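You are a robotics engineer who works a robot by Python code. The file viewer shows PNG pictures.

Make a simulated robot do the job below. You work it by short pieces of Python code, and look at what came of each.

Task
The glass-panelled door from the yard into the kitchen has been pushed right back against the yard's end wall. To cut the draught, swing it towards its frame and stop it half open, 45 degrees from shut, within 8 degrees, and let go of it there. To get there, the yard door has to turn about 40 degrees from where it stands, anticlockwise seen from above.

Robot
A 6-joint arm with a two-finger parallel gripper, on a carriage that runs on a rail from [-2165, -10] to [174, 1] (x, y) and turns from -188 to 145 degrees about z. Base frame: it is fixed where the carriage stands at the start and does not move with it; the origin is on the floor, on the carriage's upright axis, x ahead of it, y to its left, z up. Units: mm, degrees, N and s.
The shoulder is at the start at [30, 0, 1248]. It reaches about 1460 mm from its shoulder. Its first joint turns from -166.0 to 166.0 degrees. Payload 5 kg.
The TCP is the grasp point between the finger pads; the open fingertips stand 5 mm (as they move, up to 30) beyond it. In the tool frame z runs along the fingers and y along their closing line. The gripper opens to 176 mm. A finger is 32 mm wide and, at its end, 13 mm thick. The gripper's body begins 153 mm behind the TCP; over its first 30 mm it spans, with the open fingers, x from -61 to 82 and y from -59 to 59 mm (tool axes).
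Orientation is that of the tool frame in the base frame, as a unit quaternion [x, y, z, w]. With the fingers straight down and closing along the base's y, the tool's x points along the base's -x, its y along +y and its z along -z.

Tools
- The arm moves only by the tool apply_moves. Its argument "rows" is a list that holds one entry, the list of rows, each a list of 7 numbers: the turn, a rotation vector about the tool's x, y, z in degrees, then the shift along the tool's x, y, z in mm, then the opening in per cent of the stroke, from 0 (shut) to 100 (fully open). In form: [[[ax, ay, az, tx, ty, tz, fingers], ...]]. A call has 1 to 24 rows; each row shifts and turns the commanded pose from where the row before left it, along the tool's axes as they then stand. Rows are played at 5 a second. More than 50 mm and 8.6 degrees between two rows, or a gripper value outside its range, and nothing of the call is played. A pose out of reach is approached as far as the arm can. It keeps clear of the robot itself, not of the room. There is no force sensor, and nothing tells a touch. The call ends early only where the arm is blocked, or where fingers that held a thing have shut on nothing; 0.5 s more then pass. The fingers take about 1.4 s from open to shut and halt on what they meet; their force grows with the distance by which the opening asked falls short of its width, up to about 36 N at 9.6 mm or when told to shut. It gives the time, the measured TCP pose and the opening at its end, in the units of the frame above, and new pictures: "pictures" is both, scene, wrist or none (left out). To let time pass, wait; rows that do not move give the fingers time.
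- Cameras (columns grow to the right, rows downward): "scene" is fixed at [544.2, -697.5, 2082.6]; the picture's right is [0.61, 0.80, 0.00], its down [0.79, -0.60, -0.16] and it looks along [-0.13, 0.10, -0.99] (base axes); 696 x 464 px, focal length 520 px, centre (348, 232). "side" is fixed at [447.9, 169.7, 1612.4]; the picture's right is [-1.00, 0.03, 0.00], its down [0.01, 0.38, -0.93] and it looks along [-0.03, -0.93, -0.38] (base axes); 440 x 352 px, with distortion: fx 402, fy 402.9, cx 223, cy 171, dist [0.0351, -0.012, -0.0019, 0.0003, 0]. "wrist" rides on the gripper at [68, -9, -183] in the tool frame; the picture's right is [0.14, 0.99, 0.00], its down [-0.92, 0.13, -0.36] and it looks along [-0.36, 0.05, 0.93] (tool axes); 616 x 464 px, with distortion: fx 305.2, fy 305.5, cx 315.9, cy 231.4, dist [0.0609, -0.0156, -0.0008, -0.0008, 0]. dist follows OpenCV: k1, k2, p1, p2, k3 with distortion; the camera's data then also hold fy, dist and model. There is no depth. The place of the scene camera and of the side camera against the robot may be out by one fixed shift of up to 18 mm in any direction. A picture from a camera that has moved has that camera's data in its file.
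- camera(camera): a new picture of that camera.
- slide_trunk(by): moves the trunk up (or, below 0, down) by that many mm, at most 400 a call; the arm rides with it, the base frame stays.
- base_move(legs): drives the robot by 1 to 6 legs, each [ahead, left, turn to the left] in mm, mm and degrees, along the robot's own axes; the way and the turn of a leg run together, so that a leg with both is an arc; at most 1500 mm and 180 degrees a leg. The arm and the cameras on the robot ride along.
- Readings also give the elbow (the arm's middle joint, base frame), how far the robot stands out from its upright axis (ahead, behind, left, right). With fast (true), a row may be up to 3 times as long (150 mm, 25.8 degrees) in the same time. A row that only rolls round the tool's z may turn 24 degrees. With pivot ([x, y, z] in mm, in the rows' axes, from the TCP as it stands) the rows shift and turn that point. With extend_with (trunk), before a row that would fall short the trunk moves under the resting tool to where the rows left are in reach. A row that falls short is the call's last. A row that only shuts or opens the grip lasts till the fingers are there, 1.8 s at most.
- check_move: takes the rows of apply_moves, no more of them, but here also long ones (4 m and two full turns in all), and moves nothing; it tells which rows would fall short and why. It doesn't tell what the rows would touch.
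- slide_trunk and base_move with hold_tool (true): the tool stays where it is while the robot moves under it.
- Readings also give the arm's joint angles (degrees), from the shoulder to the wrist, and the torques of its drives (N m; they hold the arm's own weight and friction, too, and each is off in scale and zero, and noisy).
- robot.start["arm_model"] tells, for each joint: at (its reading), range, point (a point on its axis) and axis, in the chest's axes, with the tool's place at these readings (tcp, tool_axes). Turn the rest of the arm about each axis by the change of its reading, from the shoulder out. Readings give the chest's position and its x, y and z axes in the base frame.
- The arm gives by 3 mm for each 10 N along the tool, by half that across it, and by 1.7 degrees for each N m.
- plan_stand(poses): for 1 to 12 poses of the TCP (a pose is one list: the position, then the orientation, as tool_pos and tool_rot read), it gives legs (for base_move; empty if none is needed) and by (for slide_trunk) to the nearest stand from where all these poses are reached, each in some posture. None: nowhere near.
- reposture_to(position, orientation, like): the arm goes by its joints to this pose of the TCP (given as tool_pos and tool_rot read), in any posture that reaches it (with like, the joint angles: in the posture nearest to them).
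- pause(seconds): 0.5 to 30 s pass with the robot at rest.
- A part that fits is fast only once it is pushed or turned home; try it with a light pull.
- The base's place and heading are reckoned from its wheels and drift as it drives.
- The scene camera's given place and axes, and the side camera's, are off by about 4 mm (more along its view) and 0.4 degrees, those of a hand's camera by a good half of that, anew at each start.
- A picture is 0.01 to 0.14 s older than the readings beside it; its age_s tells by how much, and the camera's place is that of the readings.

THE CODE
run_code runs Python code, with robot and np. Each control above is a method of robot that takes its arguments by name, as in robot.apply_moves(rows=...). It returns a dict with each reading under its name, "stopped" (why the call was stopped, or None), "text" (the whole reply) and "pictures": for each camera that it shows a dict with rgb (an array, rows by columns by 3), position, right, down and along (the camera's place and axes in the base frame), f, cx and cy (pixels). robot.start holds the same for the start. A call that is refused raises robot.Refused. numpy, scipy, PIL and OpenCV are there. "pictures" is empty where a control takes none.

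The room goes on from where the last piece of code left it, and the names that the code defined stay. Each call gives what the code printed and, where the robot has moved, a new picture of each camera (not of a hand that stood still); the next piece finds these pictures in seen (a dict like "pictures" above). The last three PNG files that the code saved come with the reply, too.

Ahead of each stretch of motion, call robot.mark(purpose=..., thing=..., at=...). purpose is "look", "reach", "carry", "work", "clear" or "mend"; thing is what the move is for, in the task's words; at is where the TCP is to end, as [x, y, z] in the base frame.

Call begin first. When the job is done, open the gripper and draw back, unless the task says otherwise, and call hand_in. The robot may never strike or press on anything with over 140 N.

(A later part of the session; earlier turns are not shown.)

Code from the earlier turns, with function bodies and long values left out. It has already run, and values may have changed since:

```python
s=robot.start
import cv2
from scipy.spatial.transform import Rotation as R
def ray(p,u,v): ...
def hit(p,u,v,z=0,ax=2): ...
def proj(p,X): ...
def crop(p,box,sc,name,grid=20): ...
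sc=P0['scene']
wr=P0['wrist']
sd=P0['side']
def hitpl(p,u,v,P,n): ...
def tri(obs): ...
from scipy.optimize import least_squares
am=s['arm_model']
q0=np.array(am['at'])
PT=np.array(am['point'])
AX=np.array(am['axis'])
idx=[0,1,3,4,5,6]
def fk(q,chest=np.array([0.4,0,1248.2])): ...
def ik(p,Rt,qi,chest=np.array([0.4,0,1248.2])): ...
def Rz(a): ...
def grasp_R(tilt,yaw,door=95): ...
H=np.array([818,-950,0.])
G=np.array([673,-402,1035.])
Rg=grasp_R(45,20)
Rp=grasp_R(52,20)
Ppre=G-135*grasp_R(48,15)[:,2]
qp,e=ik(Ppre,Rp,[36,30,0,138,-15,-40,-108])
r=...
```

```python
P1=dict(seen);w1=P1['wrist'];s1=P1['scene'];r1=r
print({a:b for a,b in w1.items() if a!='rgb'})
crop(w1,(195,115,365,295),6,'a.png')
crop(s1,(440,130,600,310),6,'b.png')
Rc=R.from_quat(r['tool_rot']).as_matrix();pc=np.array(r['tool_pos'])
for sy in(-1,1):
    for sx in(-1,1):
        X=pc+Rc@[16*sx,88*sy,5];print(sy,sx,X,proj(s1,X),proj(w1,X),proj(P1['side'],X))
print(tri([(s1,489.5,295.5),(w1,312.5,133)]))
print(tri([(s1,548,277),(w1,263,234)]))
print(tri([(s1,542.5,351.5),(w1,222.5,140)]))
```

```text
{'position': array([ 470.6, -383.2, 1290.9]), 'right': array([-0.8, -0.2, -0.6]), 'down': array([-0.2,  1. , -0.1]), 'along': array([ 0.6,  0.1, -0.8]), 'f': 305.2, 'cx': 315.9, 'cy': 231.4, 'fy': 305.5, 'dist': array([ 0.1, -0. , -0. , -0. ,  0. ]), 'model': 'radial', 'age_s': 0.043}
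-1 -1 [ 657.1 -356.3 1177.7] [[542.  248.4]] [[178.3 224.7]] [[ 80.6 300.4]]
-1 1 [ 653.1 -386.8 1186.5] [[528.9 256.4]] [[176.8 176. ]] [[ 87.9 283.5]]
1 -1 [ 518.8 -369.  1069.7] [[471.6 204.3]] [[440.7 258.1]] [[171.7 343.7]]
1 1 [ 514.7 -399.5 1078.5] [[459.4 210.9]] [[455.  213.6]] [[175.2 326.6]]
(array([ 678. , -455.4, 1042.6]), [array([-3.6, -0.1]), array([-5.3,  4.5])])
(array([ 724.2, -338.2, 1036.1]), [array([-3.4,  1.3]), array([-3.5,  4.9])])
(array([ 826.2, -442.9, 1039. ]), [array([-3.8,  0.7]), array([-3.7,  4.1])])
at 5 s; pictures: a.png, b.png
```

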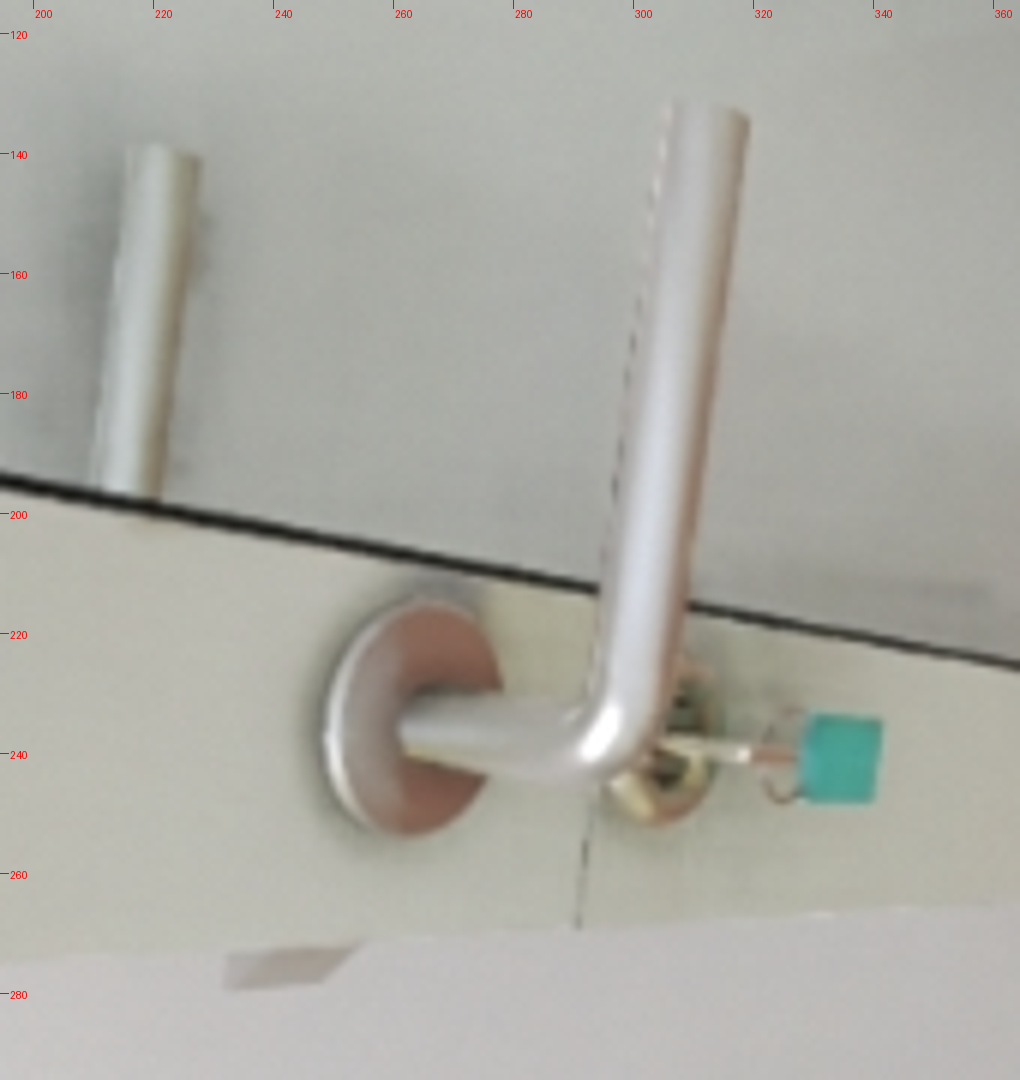

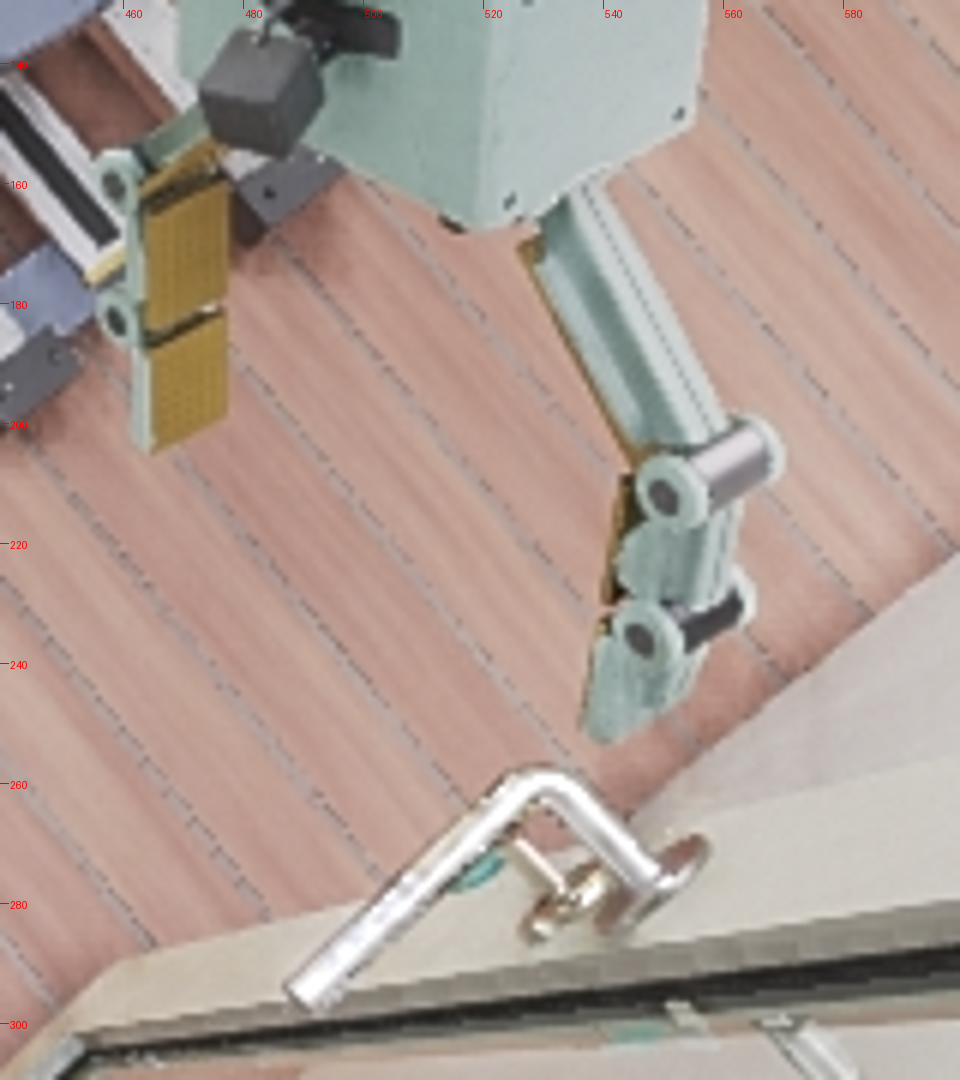

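```python
def adj(p,dt,dr,local=False):
    q=dict(p);M=np.stack([p['right'],p['down'],p['along']],1)
    M2=M@R.from_rotvec(np.radians(dr)).as_matrix()
    q['position']=np.array(p['position'])+(M@dt if local else dt);q['right'],q['down'],q['along']=M2.T
    return q
known=[(pc+Rc@[16,88,5],'s',(464.7,204.7)),(pc+Rc@[-16,88,5],'s',(477,198)),(pc+Rc@[16,-88,5],'s',(535.7,250.8))]
free={'end':([680,-460,1035],[('s',489.5,295.5),('w1',312.3,133)]),
 'rose':([725,-345,1035],[('s',548,277),('w1',263,233.5)]),
 'corner':([672,-348,1035],[('s',529.7,256.3),('w1',298.3,238.5)]),
 'end2':([826,-450,1035],[('s',542.5,351.5),('w1',222,140)]),
 'doorfree':([728,-295,8],[('s',459,289.8),('w0',364,272),('w1',447.5,261)]),
 'thr':([780,-920,4],[('s',340.5,400.3),('w0',247.5,266.3),('w1',473.5,98)]),
 'wallc':([104,-872,0],[('s',248.7,253),('w0',266.5,139)]),
 'st1':([150,-975,1040],[('s',125.5,240.5),('d',306,201.5)]),
 'st2':([150,-975,956],[('s',142,246),('d',303.5,224.5)])}
names=list(free)
def cams(x):
    return dict(s=adj(sc,x[0:3]+x[12:15],x[3:6]),w0=adj(wr,x[6:9],x[9:12],True),w1=adj(w1,x[6:9],x[9:12],True),d=adj(sd,x[0:3]+x[15:18],x[18:21]))
def res(x):
    C=cams(x);o=[x[0:3]/10,x[3:6]/.3,x[6:9]/1.5,x[9:12]/.2,x[12:18]/3,x[18:21]/.3]
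    for X,c,uv in known:o.append((proj(C[c],X)[0]-uv)/.7)
    for i,nm in enumerate(names):
        X=x[21+3*i:24+3*i]
        for c,u,v in free[nm][1]:o.append((proj(C[c],X)[0]-[u,v])/.8)
        if free[nm][0][2]<10:o.append([(X[2]-free[nm][0][2])/5])
    return np.concatenate(o)
x0=np.r_[np.zeros(21),np.concatenate([free[k][0] for k in names])].astype(float)
sol=least_squares(res,x0,method='lm');x=sol.x;C=cams(x);xcal=x.copy()
np.set_printoptions(precision=2,suppress=True)
print(x[:21],np.abs(sol.fun).max())
cov=np.linalg.inv(sol.jac.T@sol.jac)
PTS={}
for i,nm in enumerate(names):PTS[nm]=x[21+3*i:24+3*i];print(nm,PTS[nm],np.sqrt(np.diag(cov))[21+3*i:24+3*i])
print('wall dir',[np.degrees(np.arctan2(*(hit(C[c],*a)-hit(C[c],*b))[1::-1])) for c,a,b in [('s',(120,75),(248.7,253)),('w0',(276,0),(266.5,139)),('s',(240,262),(340.5,400.3))]])
print('door dir',np.degrees(np.arctan2(*(PTS['doorfree']-PTS['thr'])[1::-1])))
```

```text
[  5.86 -10.99 -12.74   0.18  -0.11  -0.09  -0.69   0.28   0.22  -0.07
  -0.07  -0.05   0.32  -0.97  -1.06   0.21  -0.02  -0.09  -0.02  -0.05
   0.  ] 1.2744470410619286
end [ 683.47 -462.59 1031.11] [1.93 1.23 3.06]
rose [ 726.84 -344.02 1030.5 ] [2.32 1.46 3.33]
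corner [ 672.33 -349.31 1032.75] [2.09 1.41 3.67]
end2 [ 829.3  -448.98 1034.09] [2.66 1.4  2.76]
doorfree [ 725.4  -295.64    5.86] [2.84 2.63 4.72]
thr [ 777.66 -923.22    2.92] [3.53 3.06 4.59]
wallc [ 104.83 -874.67    0.39] [3.55 3.69 4.83]
st1 [ 153.66 -976.34 1026.59] [ 4.62  4.26 11.97]
st2 [ 154.73 -975.42  944.33] [ 4.64  4.3  12.7 ]
wall dir [np.float64(179.62329188486862), np.float64(-179.94926929632595), np.float64(179.93093415476093)]
door dir 94.75948391055316
at 5 s; pictures: none, as the robot has not moved
```

```python
from scipy.spatial.transform import Slerp
def pose(r): return np.array(r['tool_pos'],float),R.from_quat(r['tool_rot']).as_matrix()
def mkrows(p,Rm,poses):
    rows=[]
    for p2,R2,g in poses:
        rows.append([float(v) for v in np.r_[np.degrees(R.from_matrix(Rm.T@R2).as_rotvec()),Rm.T@(p2-p),g]]);p,Rm=p2,R2
    return [rows]
L=np.array([679.4,-421,1031.4]);H=np.array([821,-954,0.])
Rg=grasp_R(45,20,94.9);G=L-5*Rg[:,2]
pc,Rc=pose(r);sl=Slerp([0,1],R.from_matrix([Rc,Rg]));N=9;ps=[]
for i in range(1,N+1):
    t=i/N;u=t*t*(3-2*t)
    ps.append((pc+(G-pc)*u,sl(u).as_matrix(),max(32,100-15*i)))
rows=mkrows(pc,Rc,ps)
ck=robot.check_move(rows=rows);print(ck['text'])
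print(G,ik(G,Rg,r['joint angles']))
```

```text
every row is in reach
[ 675.94 -419.58 1034.72] (array([  38.05,   39.39,    0.  ,  136.28,  -16.87,  -44.21, -107.21]), np.float64(3.479937234066644e-13))
at 5 s; pictures: scene, wrist, side
```

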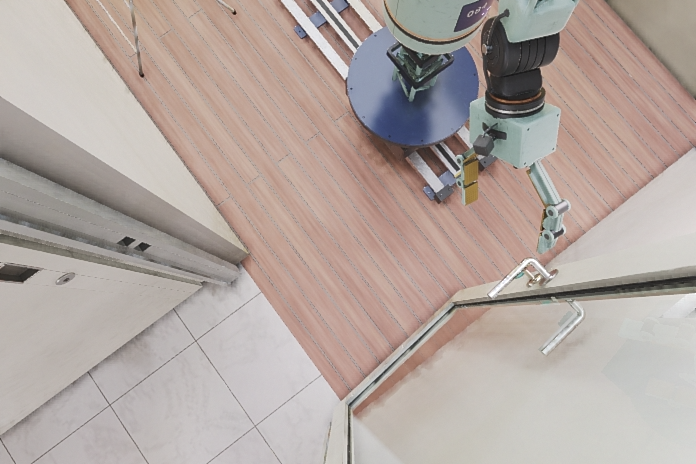

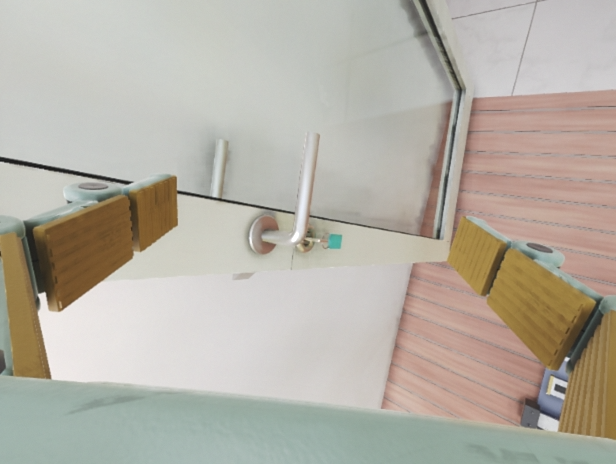

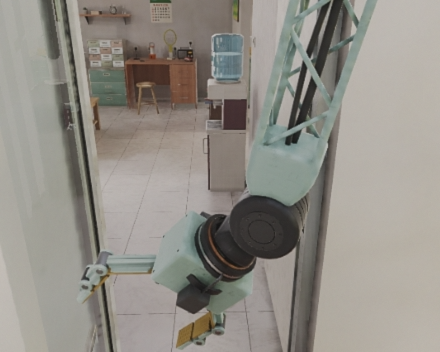

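```python
N=10;ps=[]
for i in range(1,N+1):
    t=i/N;u=t*t*(3-2*t)
    ps.append((pc+(G-pc)*u,sl(u).as_matrix(),max(30,100-16*i)))
rows=mkrows(pc,Rc,ps)
robot.mark(purpose="reach",thing="yard door's handle",at=[float(v) for v in G])
r=robot.apply_moves(rows=rows,pictures='both');print(r['text'],r['stopped'])
w2=adj(r['pictures']['wrist'],xcal[6:9],xcal[9:12],True)
print(proj(w2,[PTS['end'],PTS['corner'],PTS['rose'],L,r['tool_pos']]))
crop(r['pictures']['wrist'],(190,110,430,350),4,'a.png')
```

```text
t: 7.7
tool_pos: [675.1, -416.8, 1035.3]
tool_rot: [-0.626, 0.665, -0.37, 0.17]
grip_width: 53.3
joint angles: [38.0, 39.2, 0.0, 136.2, -17.3, -43.6, -106.7]
joint torques: [-3.22, -53.09, 3.36, -8.66, 0.8, -1.55, 0.06]
elbow: [380.1, -273.8, 1723.4]
joints allow a turn about the tool's z of: [280.0, -60.0]
trunk travel left (down, up): [-215.0, 135.0]
robot x, y, heading: [0.1, 2.8, -0.1]
stands out: [727.0, 2396.0, 351.0, 447.0]
chest position: [0.4, 0.1, 1248.2]
chest axes: [[1.0, 0.0, 0.0], [0.0, 1.0, -0.0001], [0.0, 0.0001, 1.0]] None
[[326.8  154.55]
 [304.31 327.87]
 [256.36 305.36]
 [318.82 218.43]
 [318.42 225.45]]
at 8 s; pictures: scene, wrist, side, a.png
```

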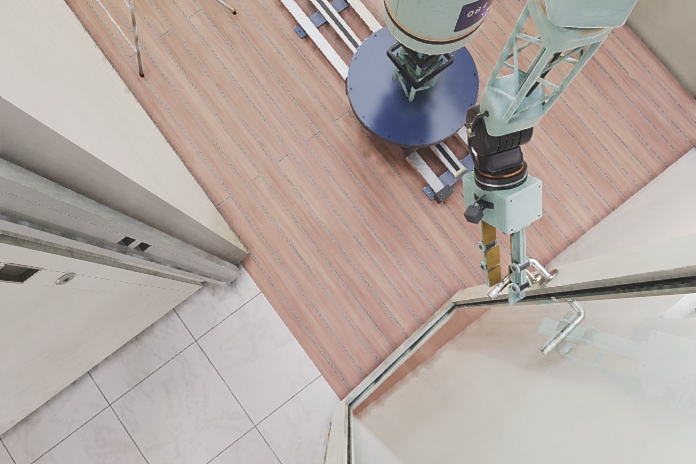

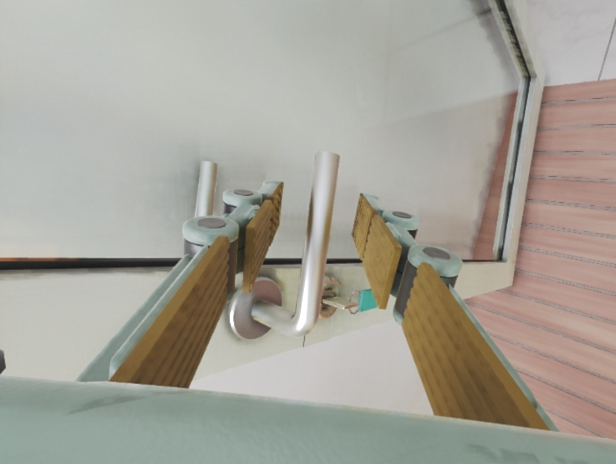

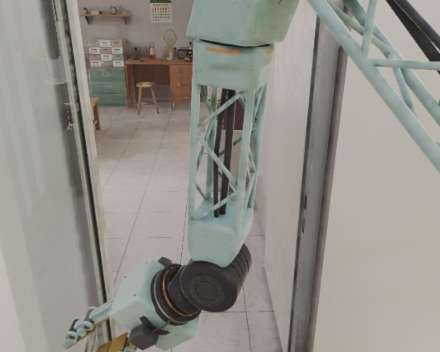

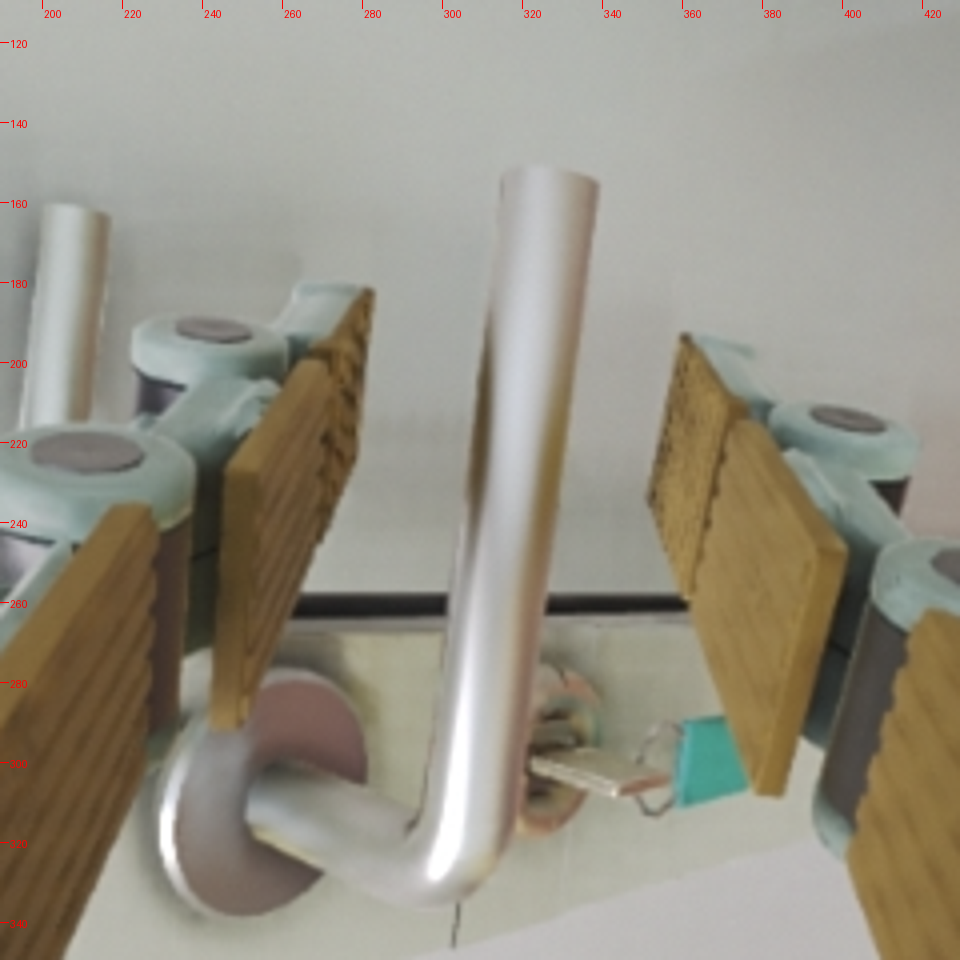

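```python
pg,Rg2=pose(r)
N=22;ps=[]
for i in range(1,N+1):
    t=i/N;a=40*t*t*(3-2*t)
    ps.append((H+Rz(a)@(pg-H),Rz(a)@Rg2,0))
rows=mkrows(pg,Rg2,ps)
ck=robot.check_move(rows=rows);print(ck['text'])
if 'every row is in reach' in ck['text']:
    r=robot.apply_moves(rows=[[[0,0,0,0,0,0,0]]]);print(r['text'],r['stopped'])
    if 10<r['grip_width']<26:
        robot.mark(purpose="work",thing="yard door",at=[float(v) for v in ps[-1][0]])
        r=robot.apply_moves(rows=rows);print(r['text'],r['stopped'],ps[-1][0],R.from_matrix(ps[-1][1]).as_quat())
```

```text
every row is in reach
t: 8.6
tool_pos: [674.9, -416.8, 1034.9]
tool_rot: [-0.625, 0.664, -0.373, 0.171]
grip_width: 15.4
joint angles: [38.0, 39.4, 0.0, 136.4, -17.0, -44.4, -107.1]
joint torques: [-0.79, -54.56, 4.96, -6.68, 1.04, -1.85, 0.01]
elbow: [383.5, -275.2, 1721.3]
joints allow a turn about the tool's z of: [280.0, -60.0]
trunk travel left (down, up): [-215.0, 135.0]
robot x, y, heading: [0.1, 2.8, -0.1]
stands out: [712.0, 2396.0, 351.0, 446.0]
chest position: [0.4, 0.0, 1248.2]
chest axes: [[1.0, 0.0, 0.0], [0.0, 1.0, 0.0], [0.0, 0.0, 1.0]] None
t: 13.3
tool_pos: [366.5, -636.2, 1035.7]
tool_rot: [0.815, -0.41, 0.289, -0.291]
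grip_width: 15.4
joint angles: [82.1, 45.6, 0.0, 111.2, -117.8, -56.3, -80.4]
joint torques: [2.02, -62.29, 4.28, -9.17, -0.02, -0.29, 0.39]
elbow: [98.9, -490.9, 1666.4]
joints allow a turn about the tool's z of: [250.0, -90.0]
trunk travel left (down, up): [-215.0, 135.0]
robot x, y, heading: [0.1, 2.8, -0.1]
stands out: [405.0, 2396.0, 351.0, 787.0]
chest position: [0.6, 0.1, 1248.2]
chest axes: [[1.0, 0.0001, -0.0002], [-0.0001, 1.0, -0.0001], [0.0002, 0.0001, 1.0]] None [ 363.93 -636.26 1035.3 ] [ 0.82 -0.41  0.29 -0.29]
at 13 s; pictures: scene, wrist, side
```

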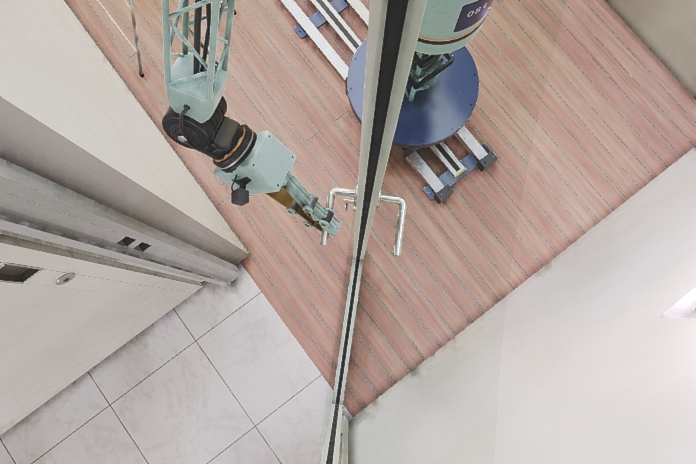

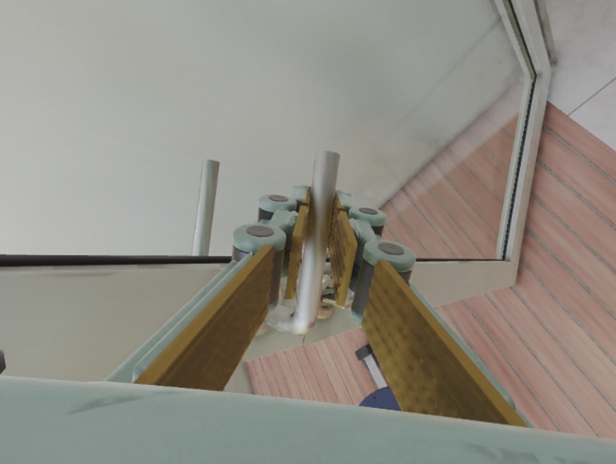

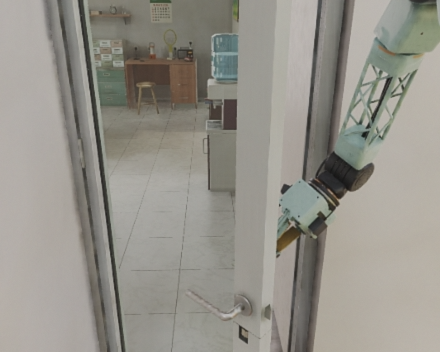

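```python
P3=dict(seen);w3=adj(P3['wrist'],xcal[6:9],xcal[9:12],True)
def ang(a,b): return 180-np.degrees(np.arctan2(*(b-a)[1::-1]))
print('wrist, bottom edge',ang(hit(w3,548,101,6),hit(w3,515.5,285,6)),hit(w3,515.5,285,6))
print('scene, bottom edge',ang(hit(C['s'],333,390,6),hit(C['s'],351.5,262,6)))
e2=tri([(C['s'],396.3,254.5),(C['d'],188,292.5)]);print(e2,'turned',ang(H,PTS['end2'])-ang(H,e2[0]))
pe,Re=pose(r)
Pend=np.array([215,-615,1195.]);c1=pe-110*Re[:,2]
N=10;ps=[]
for i in range(1,N+1):
    t=i/N;u=t*t*(3-2*t)
    ps.append(((1-u)**2*pe+2*u*(1-u)*c1+u*u*Pend,Re,[30,30,30,35,50,65,80,95,100,100][i-1]))
rows_back=mkrows(pe,Re,[(pe,Re,30)]+ps)
q=r['joint angles']
for p_,R_,g in ps:
    q,e=ik(p_,R_,q);print(p_,q,fk(q)[2][5])
print(robot.check_move(rows=rows_back)['text'])
```

```text
wrist, bottom edge 45.77004420743887 [ 326.61 -515.75    6.  ]
scene, bottom edge 45.47550325497437
(array([ 507.32, -556.66, 1021.73]), [array([-0.2, -0.2]), array([-0.2,  0. ])]) turned 39.231330232012354
[ 362.13 -637.6  1039.8 ] [  82.41   45.24    0.    111.09 -118.32  -56.56  -79.92] [ 125.95 -716.63 1260.84]
[ 350.32 -640.83 1051.03] [  83.37   44.44    0.    110.81 -119.69  -57.42  -79.02] [ 114.13 -719.86 1272.08]
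[ 333.01 -644.05 1067.86] [  84.75   43.21    0.    110.51 -121.57  -58.71  -77.83] [  96.82 -723.07 1288.91]
[ 312.13 -645.48 1088.75] [  86.4    41.63    0.    110.33 -123.67  -60.3   -76.58] [  75.95 -724.5  1309.79]
[ 289.61 -643.95 1112.03] [  88.18   39.77    0.    110.37 -125.78  -62.04  -75.43] [  53.43 -722.97 1333.08]
[ 267.29 -639.2  1135.9 ] [  89.94   37.78    0.    110.63 -127.73  -63.8   -74.48] [  31.11 -718.22 1356.95]
[ 246.95 -632.01 1158.34] [  91.58   35.8     0.    111.06 -129.43  -65.45  -73.75] [  10.77 -711.03 1379.39]
[ 230.33 -624.04 1177.2 ] [  92.95   34.07    0.    111.54 -130.78  -66.84  -73.24] [  -5.85 -703.07 1398.24]
[ 219.12 -617.59 1190.18] [  93.9    32.85    0.    111.92 -131.67  -67.8   -72.93] [ -17.07 -696.61 1411.22]
[ 215. -615. 1195.] [  94.25   32.38    0.    112.07 -132.    -68.16  -72.83] [ -21.18 -694.02 1416.05]
every row is in reach
at 13 s; pictures: scene, wrist, side
```

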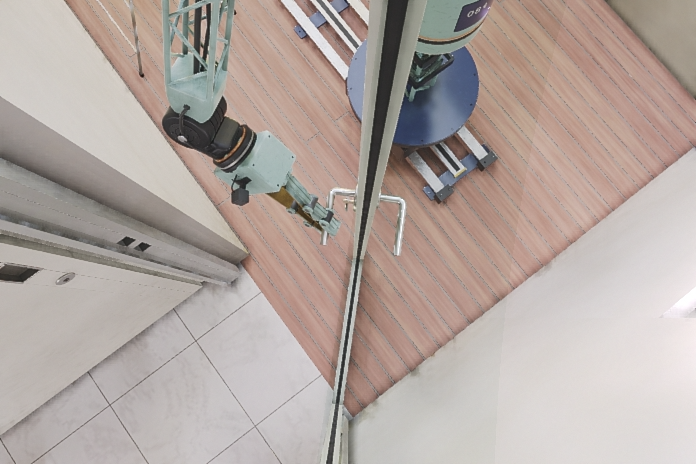

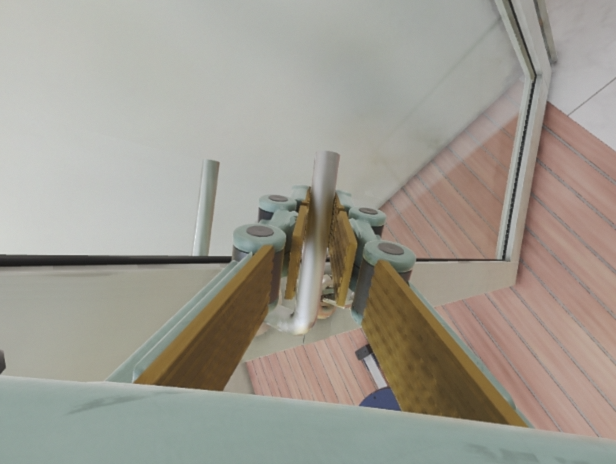

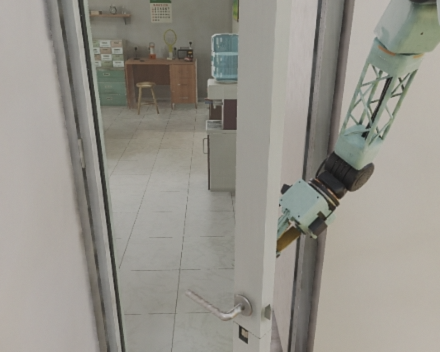

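```python
robot.mark(purpose="clear",thing="yard door",at=[float(v) for v in Pend])
r=robot.apply_moves(rows=rows_back);print(r['text'],r['stopped'])
```

```text
t: 16.3
tool_pos: [213.3, -611.7, 1192.8]
tool_rot: [0.814, -0.413, 0.291, -0.287]
grip_width: 175.7
joint angles: [94.5, 32.2, 0.0, 112.9, -131.6, -67.3, -73.5]
joint torques: [-2.74, -53.82, 4.85, -14.93, 1.84, -0.93, 0.2]
elbow: [1.1, -380.9, 1775.0]
joints allow a turn about the tool's z of: [240.0, -90.0]
trunk travel left (down, up): [-215.0, 135.0]
robot x, y, heading: [0.1, 2.8, -0.1]
stands out: [405.0, 2396.0, 351.0, 760.0]
chest position: [0.4, 0.1, 1248.2]
chest axes: [[1.0, 0.0, 0.0], [0.0, 1.0, -0.0001], [0.0, 0.0001, 1.0]] None
at 16 s; pictures: scene, wrist, side
```

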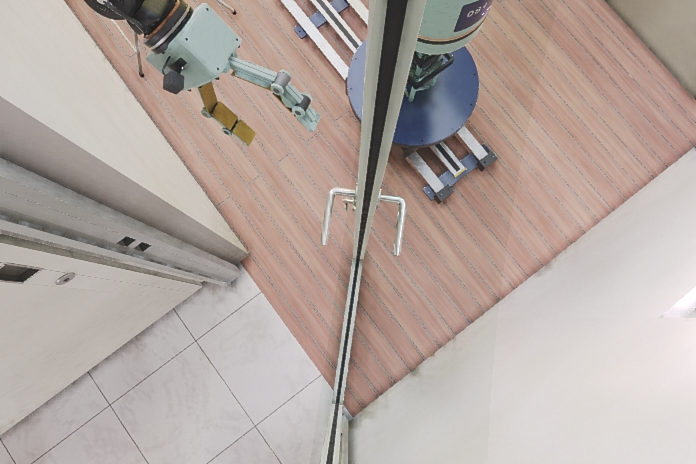

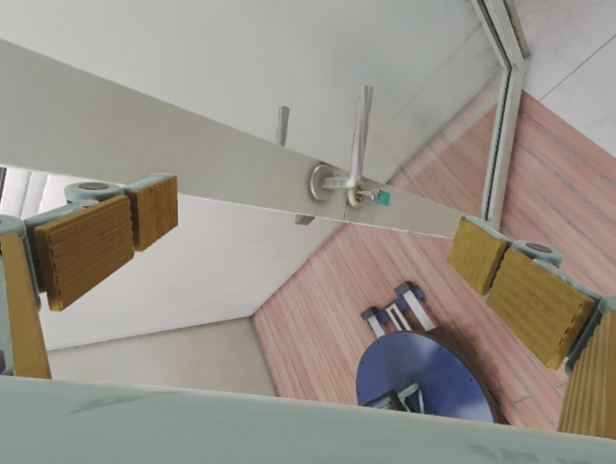

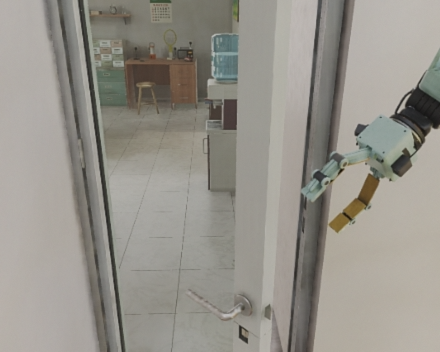

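```python
c=robot.camera(camera='scene')['pictures']['scene']
g=lambda p:cv2.cvtColor(p['rgb'],cv2.COLOR_RGB2GRAY)
m=cv2.matchTemplate(g(c)[175:275,345:425],g(P3['scene'])[185:265,355:415],cv2.TM_CCOEFF_NORMED)
print('shift px',np.array(cv2.minMaxLoc(m)[3])-10,m.max())
w4=adj(seen['wrist'],xcal[6:9],xcal[9:12],True)
print('angle from shut',ang(hit(w4,522.5,90,6),hit(w4,499.5,228,6)))
```

```text
shift px [0 0] 0.9784203
angle from shut 45.62580162941458
at 16 s; pictures: none, as the robot has not moved
```

Request:
hand_in()

```text
Handed in.
```

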